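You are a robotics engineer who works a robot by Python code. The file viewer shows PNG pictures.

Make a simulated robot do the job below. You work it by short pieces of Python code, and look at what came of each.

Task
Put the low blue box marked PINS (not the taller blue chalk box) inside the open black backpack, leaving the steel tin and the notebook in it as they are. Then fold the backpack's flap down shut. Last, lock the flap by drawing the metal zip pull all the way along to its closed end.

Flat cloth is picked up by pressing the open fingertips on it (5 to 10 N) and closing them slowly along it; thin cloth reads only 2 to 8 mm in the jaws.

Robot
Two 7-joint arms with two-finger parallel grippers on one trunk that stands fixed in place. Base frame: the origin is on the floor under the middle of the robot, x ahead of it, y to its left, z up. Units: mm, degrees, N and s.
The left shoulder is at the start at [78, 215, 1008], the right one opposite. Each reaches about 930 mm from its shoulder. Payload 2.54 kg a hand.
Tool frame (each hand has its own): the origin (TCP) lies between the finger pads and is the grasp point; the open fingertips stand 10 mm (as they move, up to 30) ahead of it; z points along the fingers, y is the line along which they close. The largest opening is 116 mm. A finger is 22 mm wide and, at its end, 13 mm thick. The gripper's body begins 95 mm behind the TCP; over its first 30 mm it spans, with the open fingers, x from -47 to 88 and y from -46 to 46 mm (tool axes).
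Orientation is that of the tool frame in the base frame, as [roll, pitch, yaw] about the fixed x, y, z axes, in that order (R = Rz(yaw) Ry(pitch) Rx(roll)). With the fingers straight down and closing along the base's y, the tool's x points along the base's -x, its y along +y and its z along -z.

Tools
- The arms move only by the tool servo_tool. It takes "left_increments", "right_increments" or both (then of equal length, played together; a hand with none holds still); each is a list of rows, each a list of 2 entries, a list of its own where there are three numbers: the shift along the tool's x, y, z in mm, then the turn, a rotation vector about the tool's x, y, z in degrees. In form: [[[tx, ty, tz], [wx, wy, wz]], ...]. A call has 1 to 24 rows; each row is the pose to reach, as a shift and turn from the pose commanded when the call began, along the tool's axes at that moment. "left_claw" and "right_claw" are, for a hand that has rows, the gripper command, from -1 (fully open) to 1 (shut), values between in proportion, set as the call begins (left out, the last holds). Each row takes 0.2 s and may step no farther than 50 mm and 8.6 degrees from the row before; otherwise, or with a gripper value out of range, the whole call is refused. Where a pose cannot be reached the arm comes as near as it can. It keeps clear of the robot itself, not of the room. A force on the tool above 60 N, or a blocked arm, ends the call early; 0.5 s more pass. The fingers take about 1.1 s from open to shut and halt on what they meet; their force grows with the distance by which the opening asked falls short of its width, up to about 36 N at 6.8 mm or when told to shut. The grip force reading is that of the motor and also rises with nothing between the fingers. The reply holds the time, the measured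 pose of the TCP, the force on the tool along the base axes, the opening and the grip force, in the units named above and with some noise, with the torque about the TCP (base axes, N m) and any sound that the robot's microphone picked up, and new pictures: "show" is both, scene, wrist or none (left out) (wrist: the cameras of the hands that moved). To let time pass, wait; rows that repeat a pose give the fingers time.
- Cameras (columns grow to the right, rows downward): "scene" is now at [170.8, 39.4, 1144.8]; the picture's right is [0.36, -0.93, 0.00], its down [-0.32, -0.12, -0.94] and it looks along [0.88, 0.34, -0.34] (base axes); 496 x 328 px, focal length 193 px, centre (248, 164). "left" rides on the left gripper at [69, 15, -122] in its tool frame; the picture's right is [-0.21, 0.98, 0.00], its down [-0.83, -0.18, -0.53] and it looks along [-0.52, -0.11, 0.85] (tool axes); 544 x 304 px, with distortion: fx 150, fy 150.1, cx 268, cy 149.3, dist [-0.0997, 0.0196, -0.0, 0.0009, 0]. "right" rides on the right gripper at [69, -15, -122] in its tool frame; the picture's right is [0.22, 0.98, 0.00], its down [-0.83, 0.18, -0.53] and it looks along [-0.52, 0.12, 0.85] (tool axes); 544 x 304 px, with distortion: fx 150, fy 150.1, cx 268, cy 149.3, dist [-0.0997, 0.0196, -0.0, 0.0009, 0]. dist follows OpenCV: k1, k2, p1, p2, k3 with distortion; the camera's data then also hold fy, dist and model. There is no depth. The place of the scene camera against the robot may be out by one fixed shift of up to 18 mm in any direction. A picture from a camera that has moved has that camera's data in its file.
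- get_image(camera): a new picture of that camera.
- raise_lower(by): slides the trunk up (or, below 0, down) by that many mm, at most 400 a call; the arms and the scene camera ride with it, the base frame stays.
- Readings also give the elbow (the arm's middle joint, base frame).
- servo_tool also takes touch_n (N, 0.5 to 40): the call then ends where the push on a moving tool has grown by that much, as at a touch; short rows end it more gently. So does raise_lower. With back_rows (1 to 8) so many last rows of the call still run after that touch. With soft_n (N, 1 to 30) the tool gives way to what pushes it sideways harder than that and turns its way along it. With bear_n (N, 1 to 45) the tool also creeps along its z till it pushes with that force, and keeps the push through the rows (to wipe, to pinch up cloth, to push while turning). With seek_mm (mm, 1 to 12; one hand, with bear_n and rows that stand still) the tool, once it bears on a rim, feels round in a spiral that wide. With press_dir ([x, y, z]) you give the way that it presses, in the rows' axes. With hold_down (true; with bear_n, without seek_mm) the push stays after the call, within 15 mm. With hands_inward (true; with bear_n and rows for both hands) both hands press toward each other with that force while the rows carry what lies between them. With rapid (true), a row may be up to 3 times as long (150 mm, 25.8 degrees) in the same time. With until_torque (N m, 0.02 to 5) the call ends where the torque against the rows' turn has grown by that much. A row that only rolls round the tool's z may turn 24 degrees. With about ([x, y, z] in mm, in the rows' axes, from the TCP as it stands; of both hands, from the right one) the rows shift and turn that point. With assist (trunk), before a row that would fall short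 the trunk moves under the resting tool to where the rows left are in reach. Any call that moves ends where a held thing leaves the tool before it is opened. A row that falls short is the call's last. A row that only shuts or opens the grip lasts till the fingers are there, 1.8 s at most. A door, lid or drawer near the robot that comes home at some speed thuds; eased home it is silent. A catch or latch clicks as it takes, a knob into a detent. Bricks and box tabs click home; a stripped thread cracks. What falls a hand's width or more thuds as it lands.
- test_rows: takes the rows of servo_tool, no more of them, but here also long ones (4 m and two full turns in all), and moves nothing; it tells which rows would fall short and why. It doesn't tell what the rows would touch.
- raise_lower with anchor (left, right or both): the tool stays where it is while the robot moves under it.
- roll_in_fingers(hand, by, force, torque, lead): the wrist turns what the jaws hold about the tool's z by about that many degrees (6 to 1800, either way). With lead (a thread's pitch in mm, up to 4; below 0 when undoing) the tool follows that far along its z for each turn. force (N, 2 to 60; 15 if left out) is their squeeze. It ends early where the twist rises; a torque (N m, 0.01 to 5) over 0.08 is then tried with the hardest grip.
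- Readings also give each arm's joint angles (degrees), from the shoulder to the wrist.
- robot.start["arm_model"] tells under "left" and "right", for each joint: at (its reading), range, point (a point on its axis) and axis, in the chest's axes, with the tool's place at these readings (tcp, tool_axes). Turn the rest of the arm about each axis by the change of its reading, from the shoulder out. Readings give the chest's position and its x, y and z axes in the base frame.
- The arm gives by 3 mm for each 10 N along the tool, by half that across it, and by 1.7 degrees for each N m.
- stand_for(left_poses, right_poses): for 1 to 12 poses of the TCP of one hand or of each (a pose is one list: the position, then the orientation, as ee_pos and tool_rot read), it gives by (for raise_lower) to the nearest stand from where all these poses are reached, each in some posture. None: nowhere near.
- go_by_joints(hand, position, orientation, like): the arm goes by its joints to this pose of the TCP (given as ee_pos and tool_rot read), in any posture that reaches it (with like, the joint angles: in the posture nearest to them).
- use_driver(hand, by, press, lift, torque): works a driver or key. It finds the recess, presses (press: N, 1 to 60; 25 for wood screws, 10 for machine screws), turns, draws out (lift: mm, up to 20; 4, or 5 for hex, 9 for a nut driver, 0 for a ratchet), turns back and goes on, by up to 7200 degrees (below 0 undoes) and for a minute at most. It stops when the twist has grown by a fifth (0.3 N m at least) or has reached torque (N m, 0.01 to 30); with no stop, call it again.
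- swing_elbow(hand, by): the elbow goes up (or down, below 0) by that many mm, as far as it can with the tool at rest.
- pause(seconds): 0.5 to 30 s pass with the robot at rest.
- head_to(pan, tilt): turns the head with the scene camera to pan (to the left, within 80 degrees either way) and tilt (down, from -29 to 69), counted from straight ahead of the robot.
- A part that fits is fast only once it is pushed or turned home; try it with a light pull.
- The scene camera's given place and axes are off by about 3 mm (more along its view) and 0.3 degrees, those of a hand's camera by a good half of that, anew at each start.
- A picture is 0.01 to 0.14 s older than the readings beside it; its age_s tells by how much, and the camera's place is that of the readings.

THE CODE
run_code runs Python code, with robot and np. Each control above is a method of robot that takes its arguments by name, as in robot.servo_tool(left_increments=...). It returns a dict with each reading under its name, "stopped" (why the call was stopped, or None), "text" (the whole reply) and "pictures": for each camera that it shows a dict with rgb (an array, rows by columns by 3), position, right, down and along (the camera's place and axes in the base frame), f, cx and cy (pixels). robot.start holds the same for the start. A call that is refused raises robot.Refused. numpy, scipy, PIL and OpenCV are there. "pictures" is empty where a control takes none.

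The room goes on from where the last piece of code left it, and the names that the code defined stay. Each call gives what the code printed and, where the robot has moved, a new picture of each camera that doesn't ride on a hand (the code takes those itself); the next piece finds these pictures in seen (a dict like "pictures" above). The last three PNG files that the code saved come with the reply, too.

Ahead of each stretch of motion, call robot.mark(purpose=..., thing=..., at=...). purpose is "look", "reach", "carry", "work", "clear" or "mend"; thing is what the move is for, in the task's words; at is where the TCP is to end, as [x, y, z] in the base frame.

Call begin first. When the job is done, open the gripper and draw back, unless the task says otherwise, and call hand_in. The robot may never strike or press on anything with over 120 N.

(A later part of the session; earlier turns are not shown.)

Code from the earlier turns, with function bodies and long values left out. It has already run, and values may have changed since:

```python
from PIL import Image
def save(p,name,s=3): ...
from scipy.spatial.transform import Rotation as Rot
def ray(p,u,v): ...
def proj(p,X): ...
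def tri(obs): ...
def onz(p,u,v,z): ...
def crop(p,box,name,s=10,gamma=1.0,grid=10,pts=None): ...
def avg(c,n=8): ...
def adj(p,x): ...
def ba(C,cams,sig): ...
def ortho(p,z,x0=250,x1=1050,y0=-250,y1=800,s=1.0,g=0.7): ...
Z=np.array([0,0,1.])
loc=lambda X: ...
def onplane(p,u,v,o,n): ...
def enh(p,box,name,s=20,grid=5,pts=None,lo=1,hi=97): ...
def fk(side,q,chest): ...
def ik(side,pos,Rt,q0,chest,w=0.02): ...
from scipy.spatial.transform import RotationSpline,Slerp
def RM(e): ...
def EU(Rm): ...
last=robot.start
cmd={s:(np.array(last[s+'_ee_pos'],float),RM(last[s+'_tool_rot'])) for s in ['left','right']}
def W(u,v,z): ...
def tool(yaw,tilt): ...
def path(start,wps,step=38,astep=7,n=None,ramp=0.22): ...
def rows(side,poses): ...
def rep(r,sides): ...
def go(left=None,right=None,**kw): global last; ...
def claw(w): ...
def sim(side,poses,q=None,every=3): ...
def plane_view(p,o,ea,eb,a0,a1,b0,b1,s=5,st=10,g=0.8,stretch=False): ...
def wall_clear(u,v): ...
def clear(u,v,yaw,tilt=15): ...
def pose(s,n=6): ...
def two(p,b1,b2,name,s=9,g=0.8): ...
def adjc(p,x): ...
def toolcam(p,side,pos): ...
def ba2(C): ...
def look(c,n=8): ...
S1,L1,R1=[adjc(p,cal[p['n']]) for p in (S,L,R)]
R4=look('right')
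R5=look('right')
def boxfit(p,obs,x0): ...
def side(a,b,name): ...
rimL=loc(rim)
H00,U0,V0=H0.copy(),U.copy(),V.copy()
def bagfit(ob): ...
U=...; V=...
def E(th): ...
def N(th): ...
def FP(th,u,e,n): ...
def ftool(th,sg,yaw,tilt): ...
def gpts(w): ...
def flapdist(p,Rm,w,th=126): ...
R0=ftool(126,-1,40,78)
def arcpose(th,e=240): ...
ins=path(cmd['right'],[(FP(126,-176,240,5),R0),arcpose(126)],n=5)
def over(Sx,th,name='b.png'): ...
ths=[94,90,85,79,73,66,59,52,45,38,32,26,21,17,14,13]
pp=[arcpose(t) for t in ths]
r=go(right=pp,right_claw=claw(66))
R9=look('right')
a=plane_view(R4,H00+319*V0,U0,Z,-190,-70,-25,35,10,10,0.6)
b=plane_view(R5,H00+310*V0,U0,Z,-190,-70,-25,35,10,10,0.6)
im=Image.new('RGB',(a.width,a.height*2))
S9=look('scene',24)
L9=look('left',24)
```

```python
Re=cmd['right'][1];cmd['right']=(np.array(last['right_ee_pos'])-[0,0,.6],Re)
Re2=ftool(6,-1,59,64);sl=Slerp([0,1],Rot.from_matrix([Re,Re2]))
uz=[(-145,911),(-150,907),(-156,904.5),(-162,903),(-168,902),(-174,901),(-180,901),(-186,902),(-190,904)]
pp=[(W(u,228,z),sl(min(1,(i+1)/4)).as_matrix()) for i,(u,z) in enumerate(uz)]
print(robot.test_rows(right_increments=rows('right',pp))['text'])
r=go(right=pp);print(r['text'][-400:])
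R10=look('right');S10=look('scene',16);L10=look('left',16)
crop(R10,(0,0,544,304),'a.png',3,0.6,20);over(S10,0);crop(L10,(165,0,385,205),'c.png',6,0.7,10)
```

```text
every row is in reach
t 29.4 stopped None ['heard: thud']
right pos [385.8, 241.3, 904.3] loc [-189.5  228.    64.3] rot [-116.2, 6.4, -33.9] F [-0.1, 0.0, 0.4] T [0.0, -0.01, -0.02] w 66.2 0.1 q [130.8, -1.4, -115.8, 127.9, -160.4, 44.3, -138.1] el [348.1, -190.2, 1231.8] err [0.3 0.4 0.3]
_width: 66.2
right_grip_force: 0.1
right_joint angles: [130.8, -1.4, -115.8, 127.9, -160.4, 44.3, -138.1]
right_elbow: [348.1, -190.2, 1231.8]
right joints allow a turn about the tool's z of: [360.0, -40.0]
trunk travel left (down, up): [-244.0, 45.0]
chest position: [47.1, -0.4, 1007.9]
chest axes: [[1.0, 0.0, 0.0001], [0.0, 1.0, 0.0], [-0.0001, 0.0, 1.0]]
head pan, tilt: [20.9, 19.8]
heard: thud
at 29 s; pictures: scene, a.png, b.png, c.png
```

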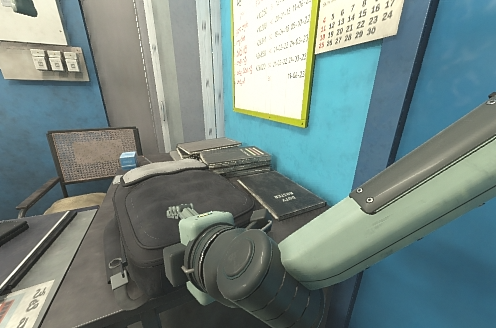

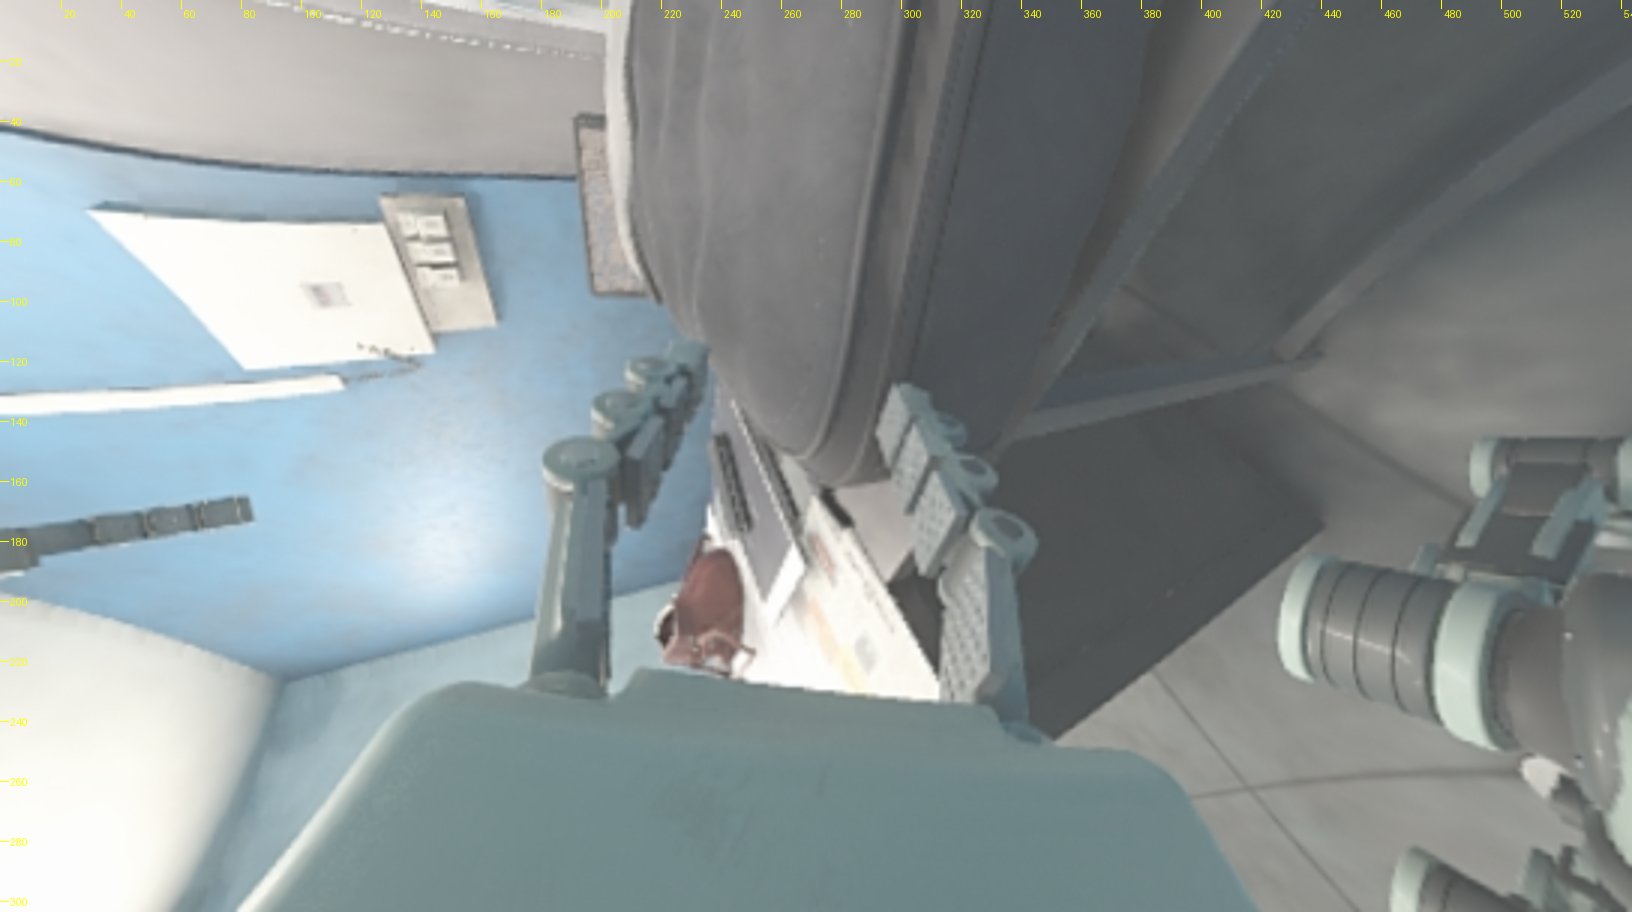

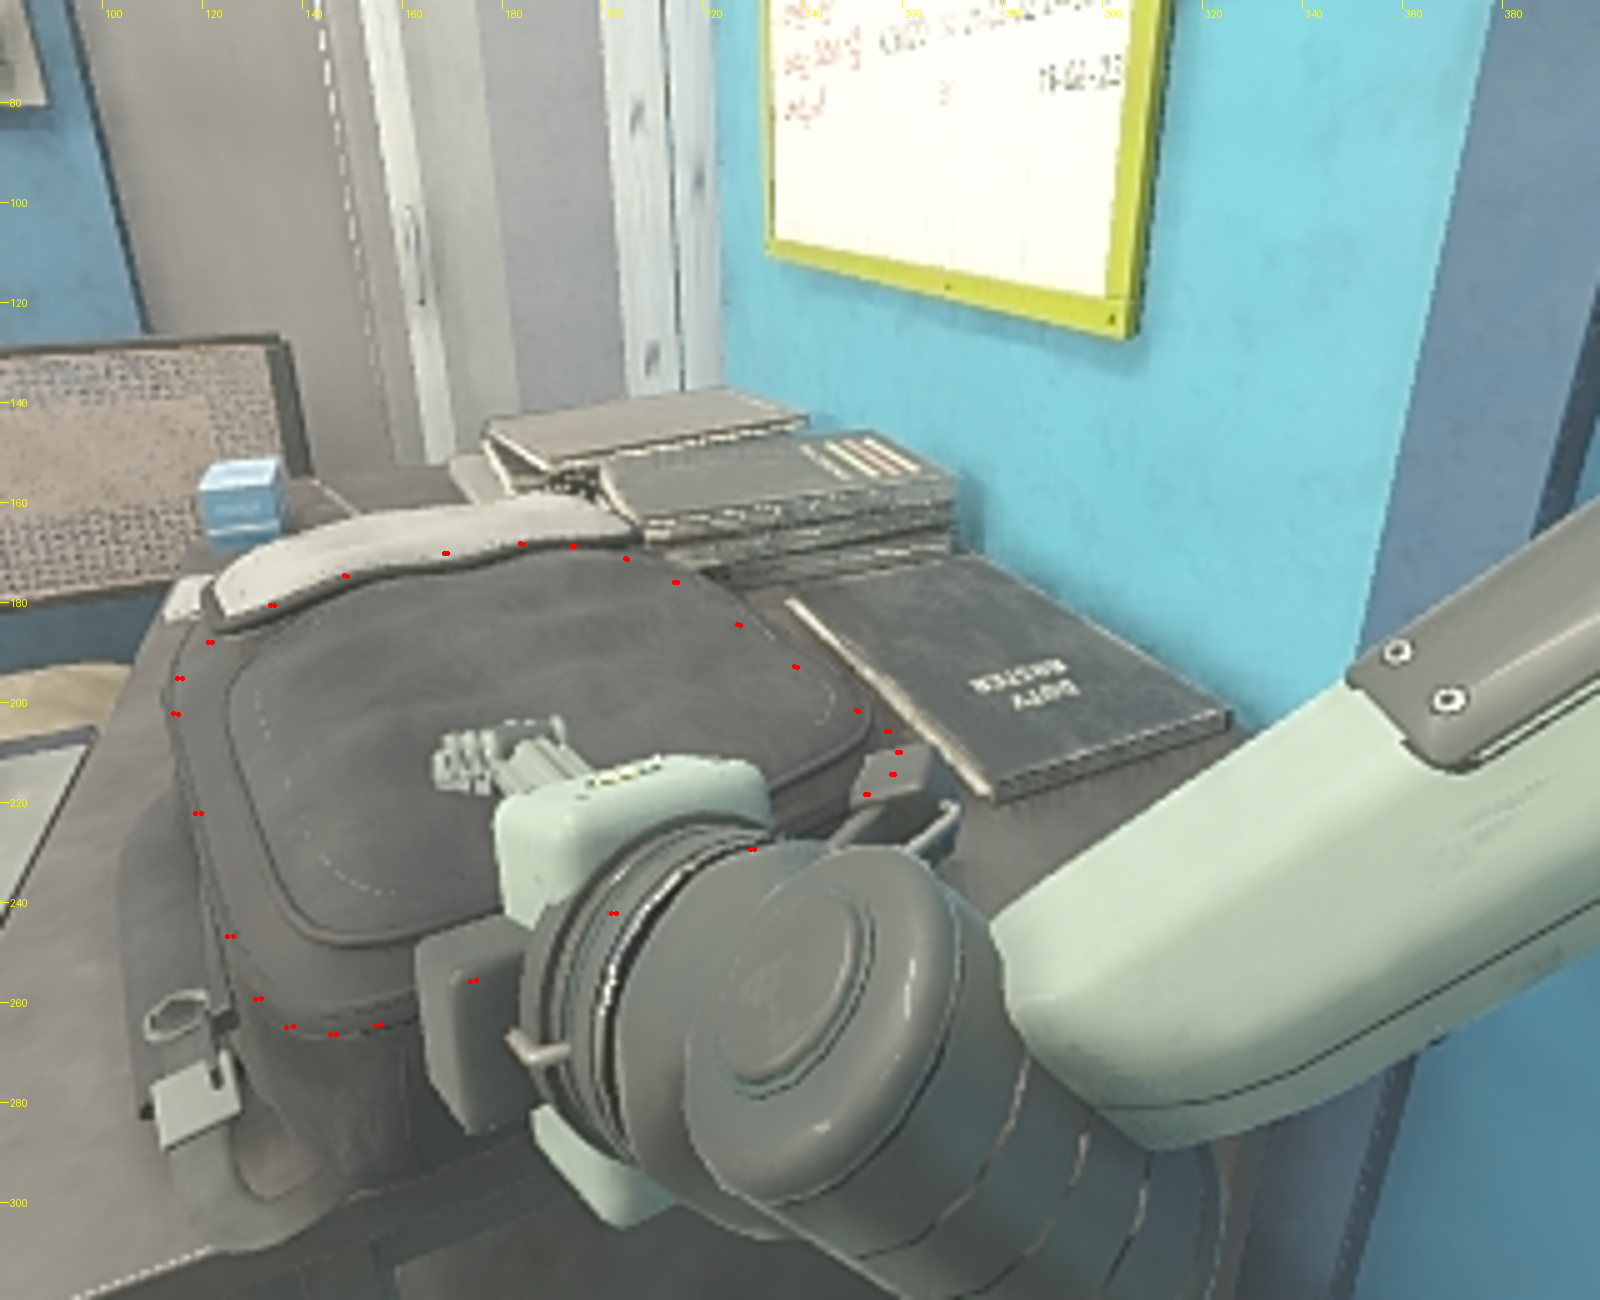

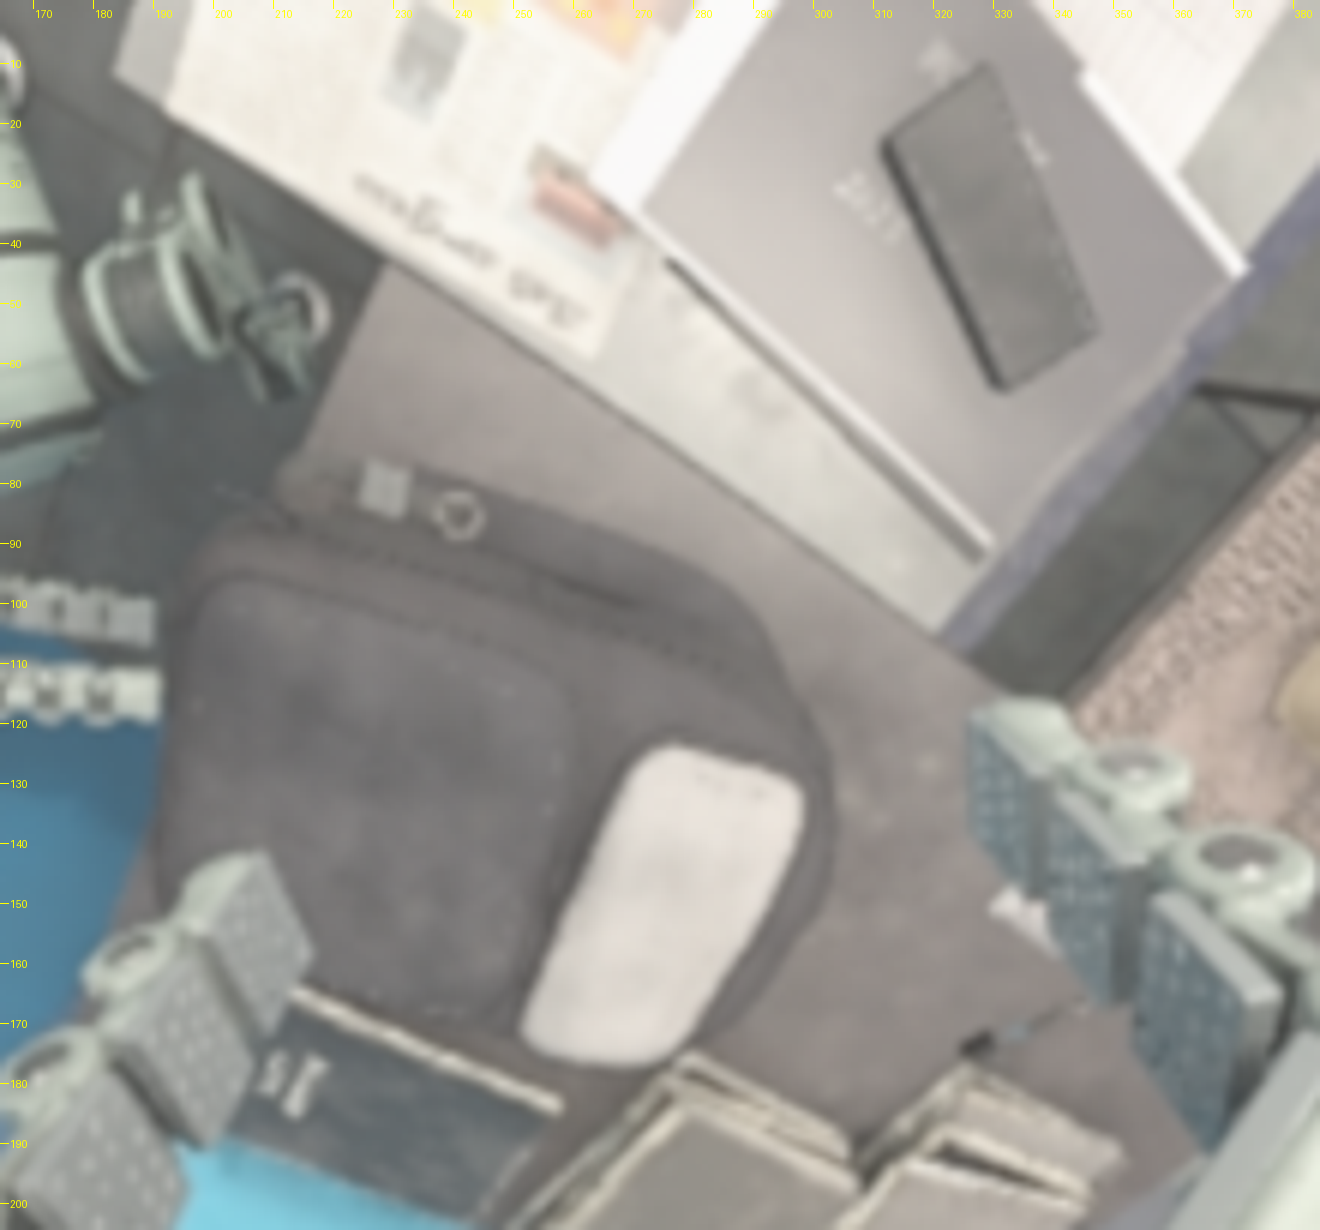

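```python
print('phone',tri([(L1,329.3,10.5),(R1,438.5,97)]),tri([(L1,332,64),(R1,414,131)]),'folder',tri([(L1,329,91),(R1,398,145.5),(S1,70,211)]))
print('tab end',loc(tri([(R10,282.3,174),(S10,122.3,274.3),(L10,200.5,81)])[0]))
def ltool(phi,dn,sg):
    p,d=np.radians(phi),np.radians(dn);z=(np.cos(p)*U-np.sin(p)*V)*np.cos(d)-np.sin(d)*Z
    y=sg*Z;y=y-(y@z)*z;y/=np.linalg.norm(y);return np.stack([np.cross(y,z),y,z],1)
cmd['left']=(np.array(last['left_ee_pos']),RM(last['left_tool_rot']))
TAB=W(-142,320.5,847.5)
for sg in(1,-1):
  for phi in (90,):
    Rl=ltool(phi,18,sg);GL=TAB-19*Rl[:,2];preL=GL-45*Rl[:,2]
    pp=path(cmd['left'],[(preL,Rl)]);print('---',sg,phi,len(pp),'x',Rl[:,0]@U)
    q=sim('left',pp,every=5)
    zz=[(GL+U*d,Rl) for d in np.arange(0,301,30)]
    sim('left',zz,q,5)
    print(robot.test_rows(left_increments=rows('left',pp[1::3]+zz))['text'])
```

```text
phone (array([218.3, 756.9, 797.7]), [[0.1, -0.7], [-0.5, 0.4]]) (array([373.5, 757.2, 802.5]), [[-0.0, 0.0], [-0.0, -0.0]]) folder (array([468. , 753.5, 778.7]), [[0.3, -0.5], [-0.9, -0.1], [-0.4, -0.8]])
tab end [-158.04  316.79    8.3 ]
--- 1 90 25 x 1.0
0 [ 378.  528. 1247.] q [157.   6. 110.  50.  22. 114. 120.] e 0.0 elbow [ 218.  269. 1324.] wrist [ 377.  526. 1482.]
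5 [ 362.  501. 1185.] q [168.  -8. 114.  85.  24.  87. 100.] e 0.0 elbow [ 155.  182. 1348.] wrist [ 308.  480. 1413.]
10 [ 337.  458. 1087.] q [170. -20. 104. 121.  51.  70.  44.] e 0.0 elbow [ 140.  112. 1337.] wrist [ 202.  442. 1279.]
15 [312. 416. 990.] q [170.  -8.  96. 142.  70.  74. -21.] e 0.0 elbow [ 140.  188. 1352.] wrist [ 123.  444. 1127.]
20 [287. 375. 896.] q [170.  26.  94. 143.  67.  80. -78.] e 0.0 elbow [ 132.  386. 1309.] wrist [ 91. 470. 981.]
24 [280. 362. 867.] q [170.  36.  95. 140.  63.  80. -90.] e 0.0 elbow [ 126.  436. 1276.] wrist [ 90. 479. 940.]
0 [317. 340. 853.] q [170.  38. 105. 142.  71.  72. -92.] e 0.0 elbow [ 129.  446. 1266.] wrist [126. 457. 926.]
5 [395. 467. 853.] q [165.  43. 116. 116.  70.  74. -70.] e 0.0 elbow [ 147.  468. 1240.] wrist [205. 585. 926.]
10 [474. 595. 853.] q [154.  54. 129.  83.  66.  78. -49.] e 0.0 elbow [ 172.  508. 1174.] wrist [284. 712. 926.]
left hand would fall short: row 3, 7 (row 3: the arm would meet the robot's body; short by 53.0 mm and 17.0 degrees; another posture of the arm reaches the last pose; with assist the robot looks for a place from which the rows are in reach)
--- -1 90 17 x -1.0
0 [ 378.  527. 1245.] q [157.   6. 110.  50.  22. 114. 121.] e 0.0 elbow [ 219.  270. 1324.] wrist [ 376.  529. 1480.]
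5 [ 348.  477. 1130.] q [164.  -1. 108.  88.  35. 100. 125.] e 0.0 elbow [ 180.  228. 1343.] wrist [ 292.  550. 1346.]
10 [311. 414. 986.] q [170.   6. 104. 124.  50.  85. 117.] e 0.0 elbow [ 142.  272. 1348.] wrist [ 176.  536. 1135.]
15 [281. 364. 871.] q [170.  34.  96. 140.  63.  80.  91.] e 0.0 elbow [ 127.  429. 1281.] wrist [ 92. 482. 946.]
16 [280. 362. 867.] q [170.  36.  95. 140.  63.  80.  90.] e 0.0 elbow [ 126.  436. 1276.] wrist [ 90. 479. 940.]
0 [317. 340. 853.] q [170.  38. 105. 142.  71.  72.  88.] e 0.0 elbow [ 129.  446. 1266.] wrist [126. 457. 926.]
5 [395. 467. 853.] q [165.  43. 116. 116.  70.  74. 110.] e 0.0 elbow [ 147.  468. 1240.] wrist [205. 585. 926.]
10 [474. 595. 853.] q [154.  54. 129.  83.  66.  78. 131.] e 0.0 elbow [ 172.  508. 1175.] wrist [284. 712. 926.]
every row is in reach
at 29 s; pictures: scene
```

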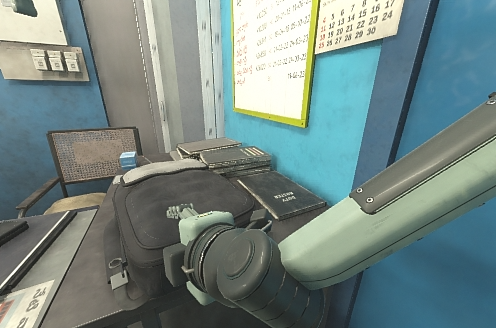

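```python
Rl=ltool(96,13,-1);TAB=W(-143,319,848);GL=TAB-19*Rl[:,2];preL=GL-32*Rl[:,2]
pl=path(cmd['left'],[(preL-18*Rl[:,2]+[0,0,70],Slerp([0,1],Rot.from_matrix([cmd['left'][1],Rl]))(.88).as_matrix()),(preL,Rl)],n=19)
Rh=ftool(6,-1,59,40)
prr=path(cmd['right'],[(W(-184,221,936),ftool(6,-1,59,58)),(W(-138,198,950),ftool(6,-1,59,48)),(W(-88,178,928),Rh)],n=19)
print(robot.test_rows(left_increments=rows('left',pl),right_increments=rows('right',prr))['text'])
print([loc(p).round(0).tolist() for p,_ in pl]);q=sim('left',pl,every=6);sim('right',prr,every=6)
```

```text
right hand would fall short: row 10, 11, 12, 13, 14, 15, 16, 17, 18, 19 (row 10: the arm would meet the robot's body; short by 5.0 mm and 1.0 degrees; another posture of the arm reaches the last pose; with assist the robot looks for a place from which the rows are in reach)
[[49.0, 385.0, 407.0], [41.0, 386.0, 399.0], [29.0, 388.0, 386.0], [12.0, 391.0, 368.0], [-9.0, 394.0, 346.0], [-28.0, 397.0, 324.0], [-47.0, 399.0, 301.0], [-64.0, 401.0, 278.0], [-80.0, 402.0, 254.0], [-95.0, 402.0, 228.0], [-108.0, 401.0, 202.0], [-118.0, 398.0, 175.0], [-127.0, 395.0, 146.0], [-133.0, 390.0, 116.0], [-137.0, 384.0, 84.0], [-138.0, 377.0, 56.0], [-138.0, 372.0, 36.0], [-138.0, 369.0, 24.0], [-138.0, 368.0, 19.0]]
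0 [ 377.  527. 1247.] q [157.   6. 110.  50.  22. 115. 121.] e 0.0 elbow [ 218.  271. 1324.] wrist [ 376.  528. 1482.]
6 [ 315.  453. 1141.] q [168.  -3. 107.  93.  34. 104. 124.] e 0.0 elbow [ 156.  216. 1350.] wrist [ 255.  541. 1351.]
12 [276. 382. 986.] q [170.   8.  98. 129.  49.  93. 109.] e 0.0 elbow [ 139.  285. 1346.] wrist [ 134.  526. 1106.]
18 [293. 359. 859.] q [170.  42. 101. 135.  60.  81.  91.] e 0.0 elbow [ 124.  463. 1251.] wrist [112. 499. 912.]
0 [386. 241. 905.] q [ 131.   -2. -116.  128. -160.   44. -138.] e 0.0 elbow [ 345. -188. 1232.] wrist [ 277.   60. 1009.]
6 [404. 247. 945.] q [ 148.   -3. -118.  120. -139.   22. -144.] e 0.0 elbow [ 272. -178. 1297.] wrist [ 305.   82. 1079.]
12 [454. 281. 945.] q [ 163.  -22. -134.  101. -128.  -10. -138.] e 0.0 elbow [ 185.  -71. 1308.] wrist [ 368.  138. 1110.]
18 [482. 302. 928.] q [ 154.  -23. -134.   91. -164.  -15. -106.] e 6.4 elbow [ 230.  -65. 1285.] wrist [ 407.  164. 1106.]
at 29 s; pictures: scene
```

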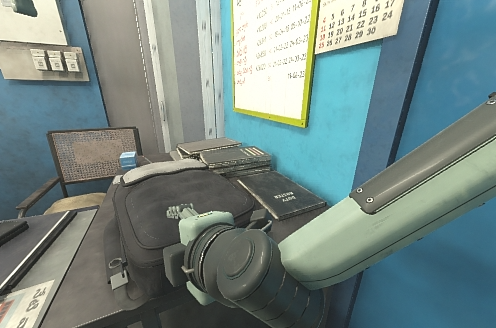

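```python
def holdpath(rem,yaw,tilt,u=-90,v=175):
    Rh=ftool(rem,-1,yaw,tilt);sl=Slerp([0,1],Rot.from_matrix([cmd['right'][1],Rh]))
    return path(cmd['right'],[(W(-186,221,938),sl(.3).as_matrix()),(W(-140,198,952),sl(.72).as_matrix()),(W(u,v,928),Rh)],n=19)
for o in [(6,59,60),(6,75,60),(30,65,50),(45,65,40),(60,65,35),(60,50,40),(45,80,45)]:
    prr=holdpath(*o);print(o,robot.test_rows(right_increments=rows('right',prr))['text'][:150]);sim('right',prr,every=18)
```

```text
(6, 59, 60) every row is in reach
0 [386. 241. 905.] q [ 131.   -1. -116.  128. -160.   44. -138.] e 0.0 elbow [ 346. -188. 1231.] wrist [ 277.   60. 1009.]
18 [483. 298. 928.] q [ 135.   -8. -121.  104. -149.   21. -146.] e 0.0 elbow [ 330. -150. 1242.] wrist [ 378.  124. 1046.]
(6, 75, 60) every row is in reach
0 [386. 241. 905.] q [ 131.   -1. -116.  128. -160.   44. -138.] e 0.0 elbow [ 346. -189. 1231.] wrist [ 277.   60. 1009.]
18 [483. 298. 928.] q [ 128.   -2. -121.  100. -163.    4. -149.] e 0.0 elbow [ 360. -186. 1213.] wrist [ 430.  102. 1046.]
(30, 65, 50) every row is in reach
0 [386. 241. 905.] q [ 131.   -1. -116.  128. -160.   44. -138.] e 0.0 elbow [ 346. -188. 1231.] wrist [ 277.   60. 1009.]
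18 [483. 298. 928.] q [ 148.  -17. -132.   97. -118.   -4. -135.] e 0.0 elbow [ 265. -100. 1280.] wrist [ 407.  135. 1079.]
(45, 65, 40) right hand would fall short: row 16, 17, 18, 19 (row 16: joint 7 at its end (1 is at the shoulder); short by 5.0 mm and 1.0 degrees; another posture o
0 [386. 241. 905.] q [ 131.   -2. -116.  128. -160.   44. -138.] e 0.0 elbow [ 346. -188. 1231.] wrist [ 277.   60. 1009.]
18 [483. 298. 928.] q [ 114.   -3.  -97.   91.  -90.   47. -172.] e 4.8 elbow [ 398. -177. 1145.] wrist [ 414.  161. 1105.]
(60, 65, 35) every row is in reach
0 [386. 241. 905.] q [ 131.   -2. -116.  128. -160.   44. -138.] e 0.0 elbow [ 346. -188. 1231.] wrist [ 277.   60. 1009.]
18 [483. 298. 928.] q [ 124.   -8. -107.   85.  -67.   42. -168.] e 0.0 elbow [ 364. -150. 1198.] wrist [ 426.  176. 1121.]
(60, 50, 40) every row is in reach
0 [386. 241. 905.] q [ 131.   -2. -116.  128. -160.   44. -138.] e 0.0 elbow [ 346. -188. 1231.] wrist [ 276.   60. 1009.]
18 [483. 298. 928.] q [ 129.  -10. -109.   91.  -84.   41. -149.] e 0.0 elbow [ 348. -138. 1217.] wrist [ 386.  183. 1108.]
(45, 80, 45) right hand would fall short: row 13 (row 13: the arm would meet the robot's body; short by 11.0 mm and 3.0 degrees; another posture of the arm reaches
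0 [386. 241. 905.] q [ 131.   -1. -116.  128. -160.   44. -138.] e 0.0 elbow [ 346. -189. 1231.] wrist [ 277.   60. 1009.]
18 [483. 298. 928.] q [ 150.  -23. -142.   89. -123.  -28. -109.] e 0.0 elbow [ 249.  -67. 1275.] wrist [ 454.  135. 1094.]
at 29 s; pictures: scene
```

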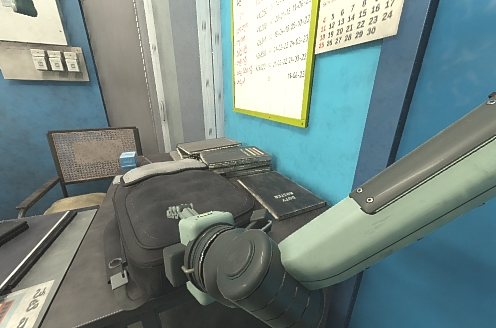

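```python
prr=holdpath(72,48,38);Rh=prr[-1][1]
t=robot.test_rows(left_increments=rows('left',pl),right_increments=rows('right',prr))['text'];print(t)
if 'every row' in t:
    robot.mark(purpose='reach',thing='metal zip pull',at=GL.round(0).tolist())
    r=go(left=pl,right=prr,left_claw=claw(26),right_claw=claw(2))
    L11=look('left',16);S11=look('scene',16);R11=look('right')
    crop(L11,(0,0,544,304),'a.png',3,0.7,20);crop(S11,(0,60,330,328),'b.png',4,0.7,20);crop(R11,(0,0,544,304),'c.png',3,0.7,20)
```

```text
every row is in reach
t 33.7 stopped None []
left pos [295.0, 358.5, 860.2] loc [-137.4  366.8   20.2] rot [-102.6, -0.1, -127.6] F [0.1, -0.2, 0.5] T [0.02, 0.02, -0.03] w 26.5 0.0 q [150.5, 38.3, 106.4, 134.9, 66.5, 94.8, 83.7] el [212.7, 447.3, 1232.7] err [ 1.6 -0.5  0.7]
right pos [482.4, 297.5, 927.4] loc [-91.  175.2  87.4] rot [-165.8, 35.5, -108.3] F [1.3, 1.0, 0.3] T [-0.03, -0.03, 0.01] w 0.2 29.2 q [128.7, -10.5, -108.0, 89.2, -81.8, 43.4, -142.3] el [346.0, -135.5, 1217.4] err [-0.7 -0.8 -0.6]
at 34 s; pictures: scene, a.png, b.png, c.png
```

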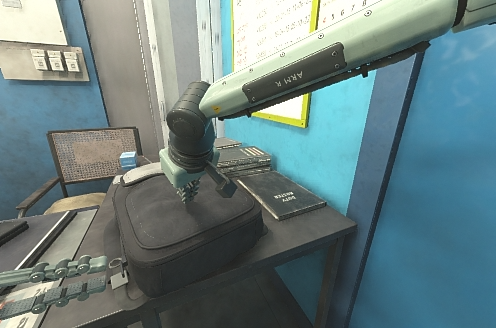

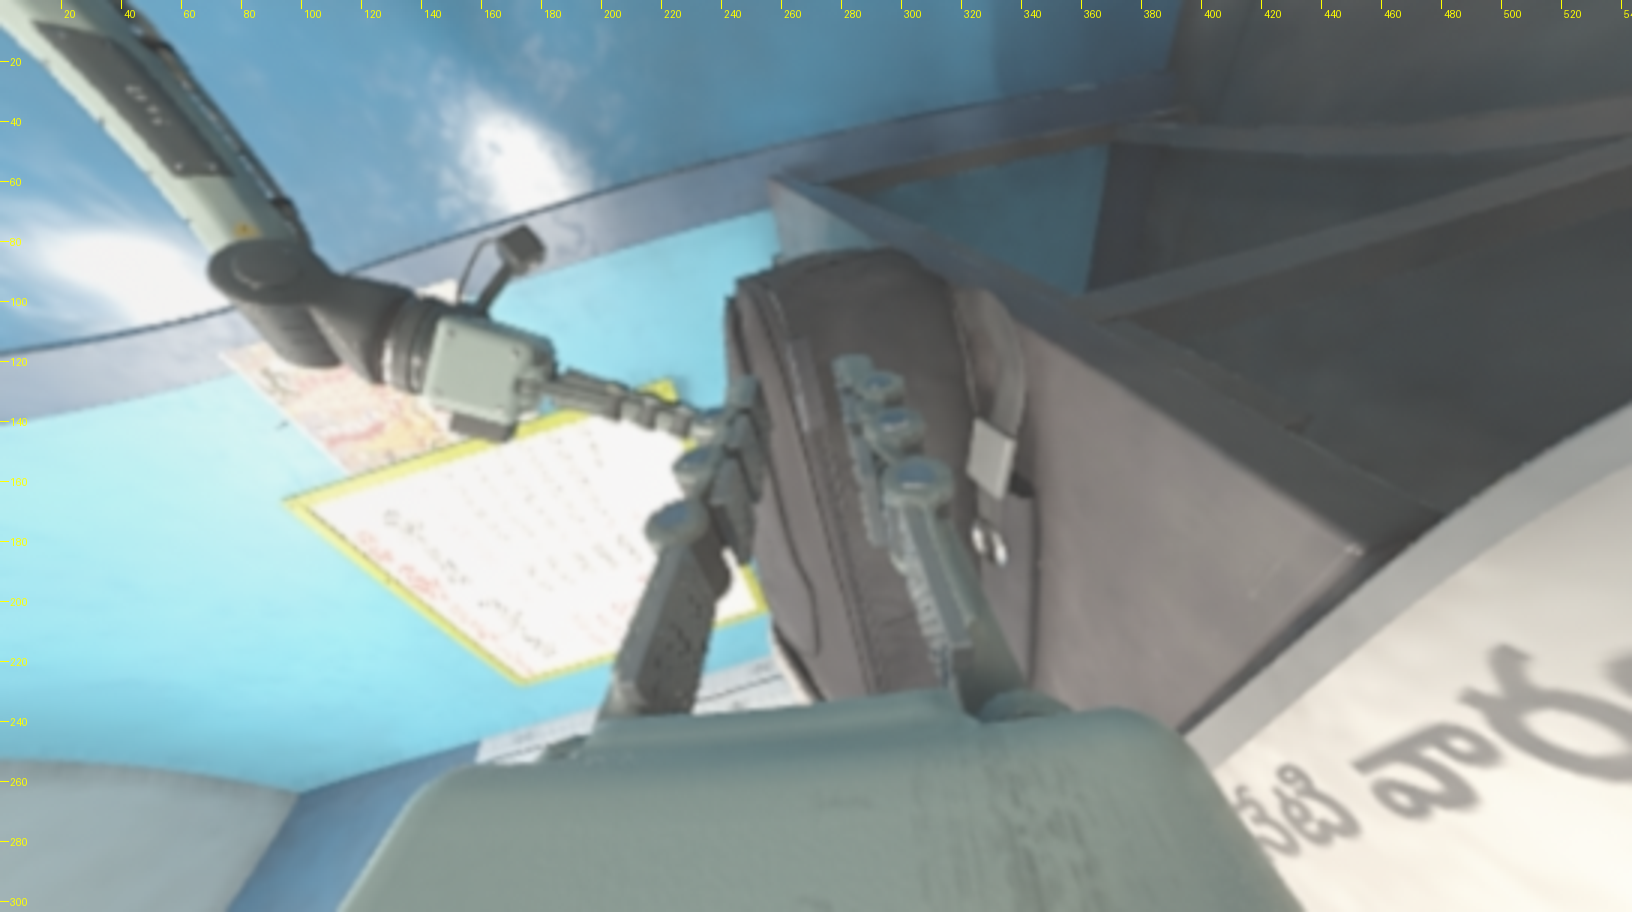

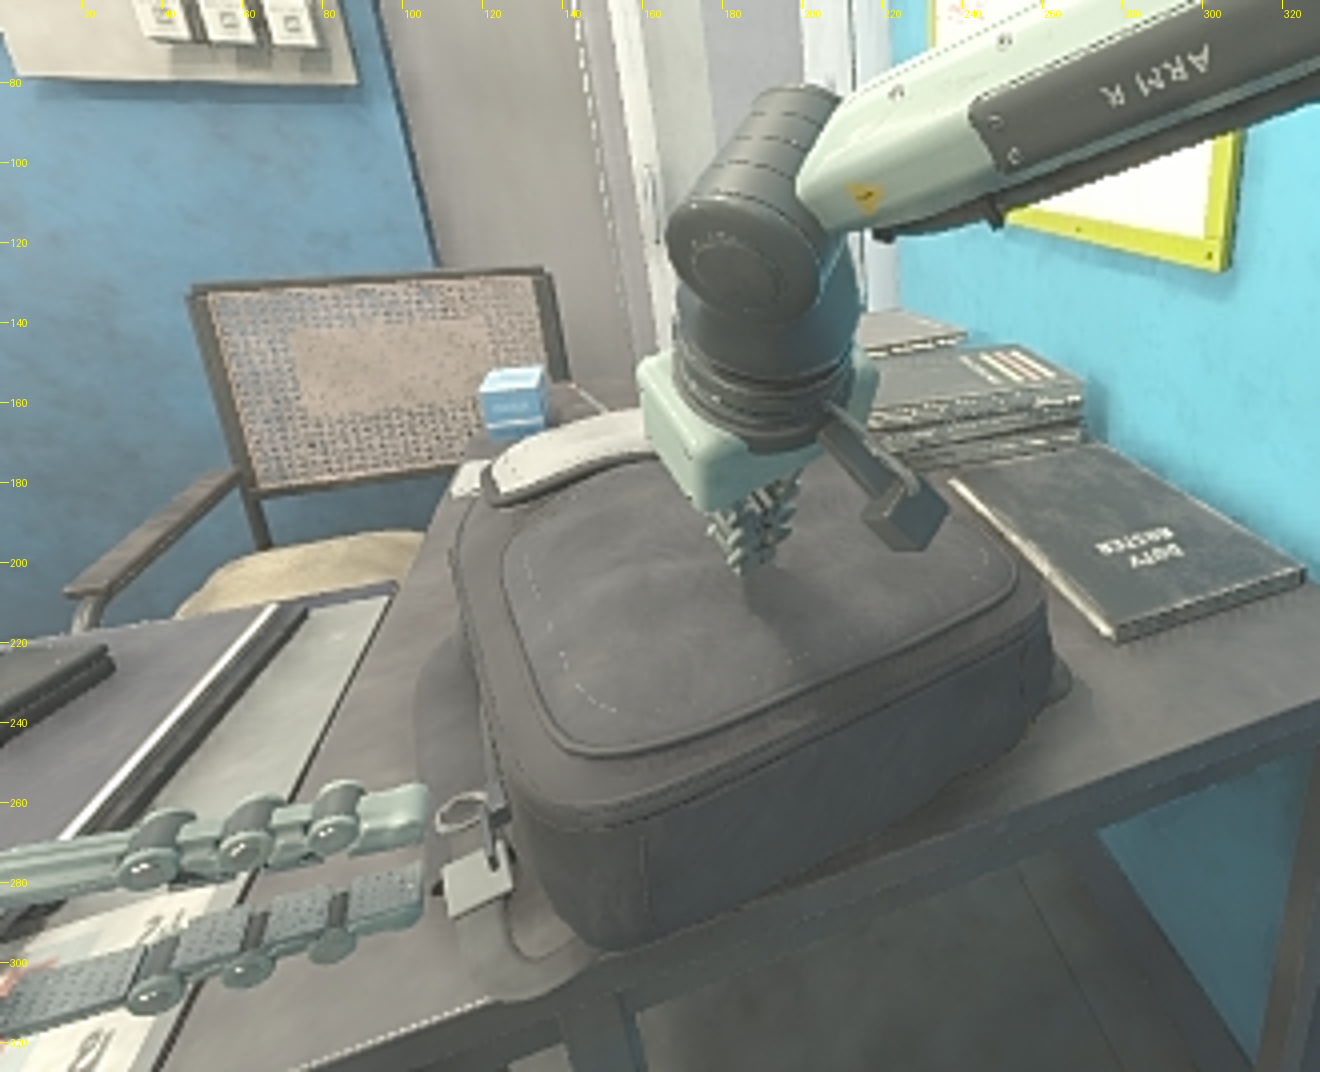

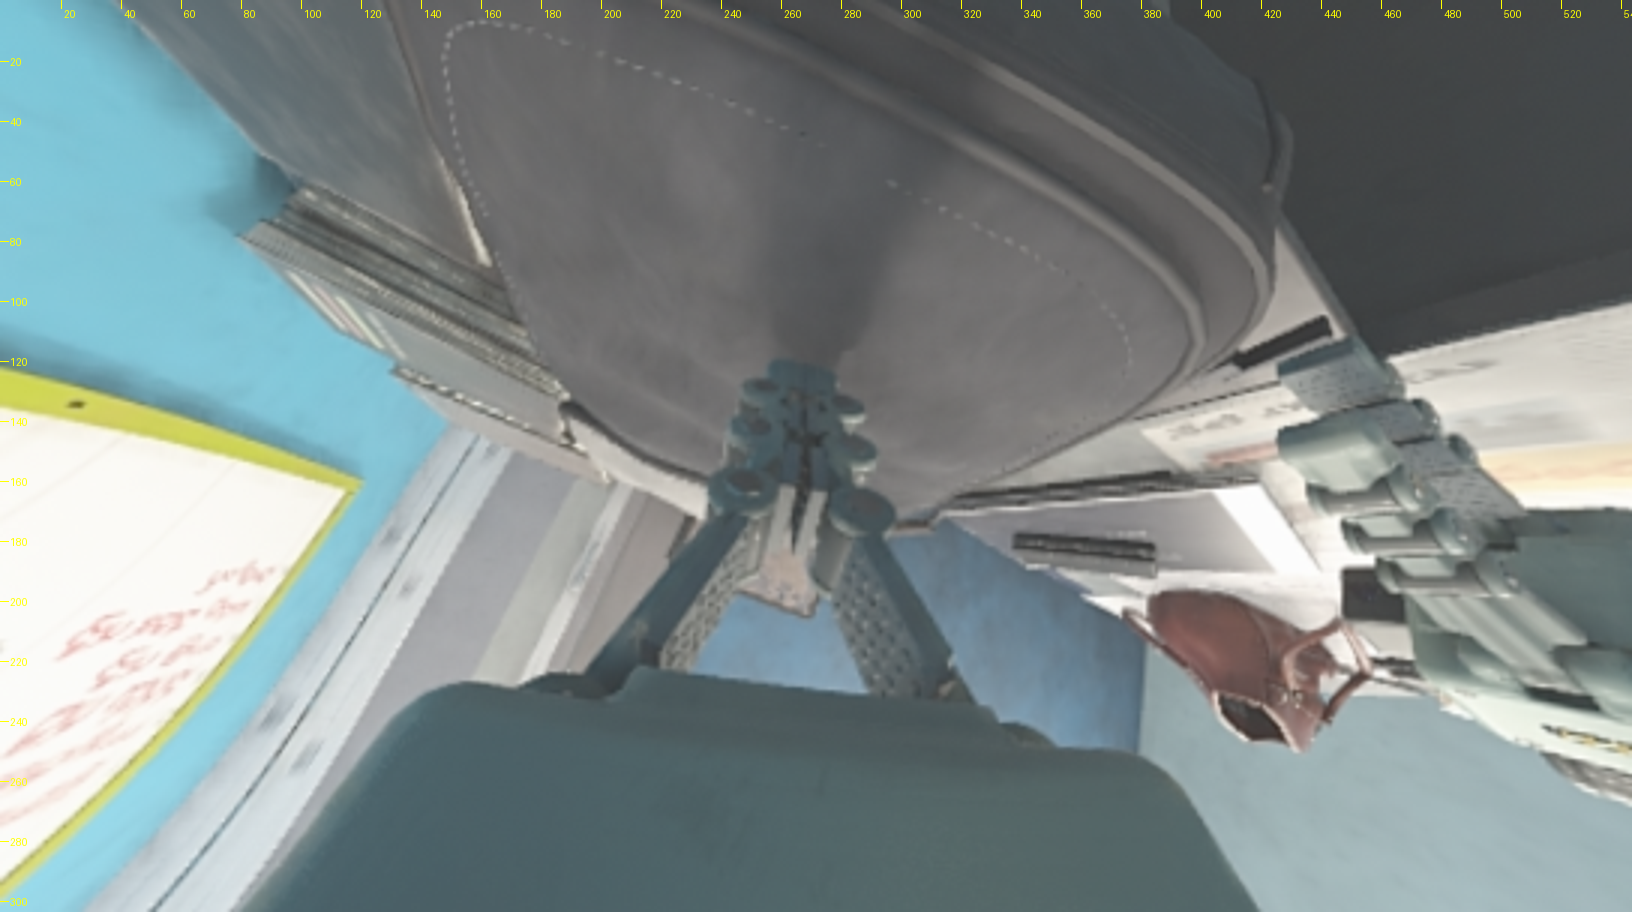

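```python
robot.mark(purpose='work',thing="backpack's flap (hold it down for zipping)",at=W(-90,175,912).round(0).tolist())
r=go(right=[cmd['right']]*4,bear_n=15,hold_down=True,press_dir=(Rh.T@-Z).round(4).tolist());print(r['text'][-500:])
L11=look('left',24);S11=look('scene',24);R11=look('right',16)
pL,RL=np.array(r['left_ee_pos']),RM(r['left_tool_rot'])
tips=[pL+RL@[x,y,24] for x in(-11,11) for y in(-13.2,13.2)]
tabc=[W(u,v,z) for u in(-153,-127) for v in(319,322) for z in(844,851)]
enh(L11,(230,105,305,165),'a.png',16,5,proj(L11,tips+tabc));enh(S11,(80,245,140,295),'b.png',20,5,proj(S11,tips+tabc));enh(R11,(395,90,475,170),'c.png',13,5,proj(R11,tips+tabc))
```

```text
t 34.6 stopped None []
right pos [482.2, 297.0, 917.5] loc [-91.6 175.1  77.5] rot [-165.4, 36.3, -108.1] F [0.4, 0.6, 14.5] T [0.12, -0.09, 0.01] w 0.2 29.5 q [128.3, -10.9, -109.3, 90.1, -84.3, 41.7, -139.9] el [349.1, -131.9, 1214.6] err [ -0.9  -1.3 -10.5]
an force: [0.03, 0.51, 5.15]
right_still pressing with: 15
right_ft_torque: [0.12, -0.09, 0.01]
right_grip_width: 0.2
right_grip_force: 29.5
right_joint angles: [128.3, -10.9, -109.3, 90.1, -84.3, 41.7, -139.9]
right_elbow: [349.1, -131.9, 1214.6]
right joints allow a turn about the tool's z of: [190.0, -30.0]
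trunk travel left (down, up): [-244.0, 45.0]
chest position: [47.8, -0.9, 1008.3]
chest axes: [[1.0, 0.0, 0.0011], [0.0, 1.0, 0.0006], [-0.0011, -0.0006, 1.0]]
head pan, tilt: [20.9, 19.8]
at 35 s; pictures: scene, a.png, b.png, c.png
```

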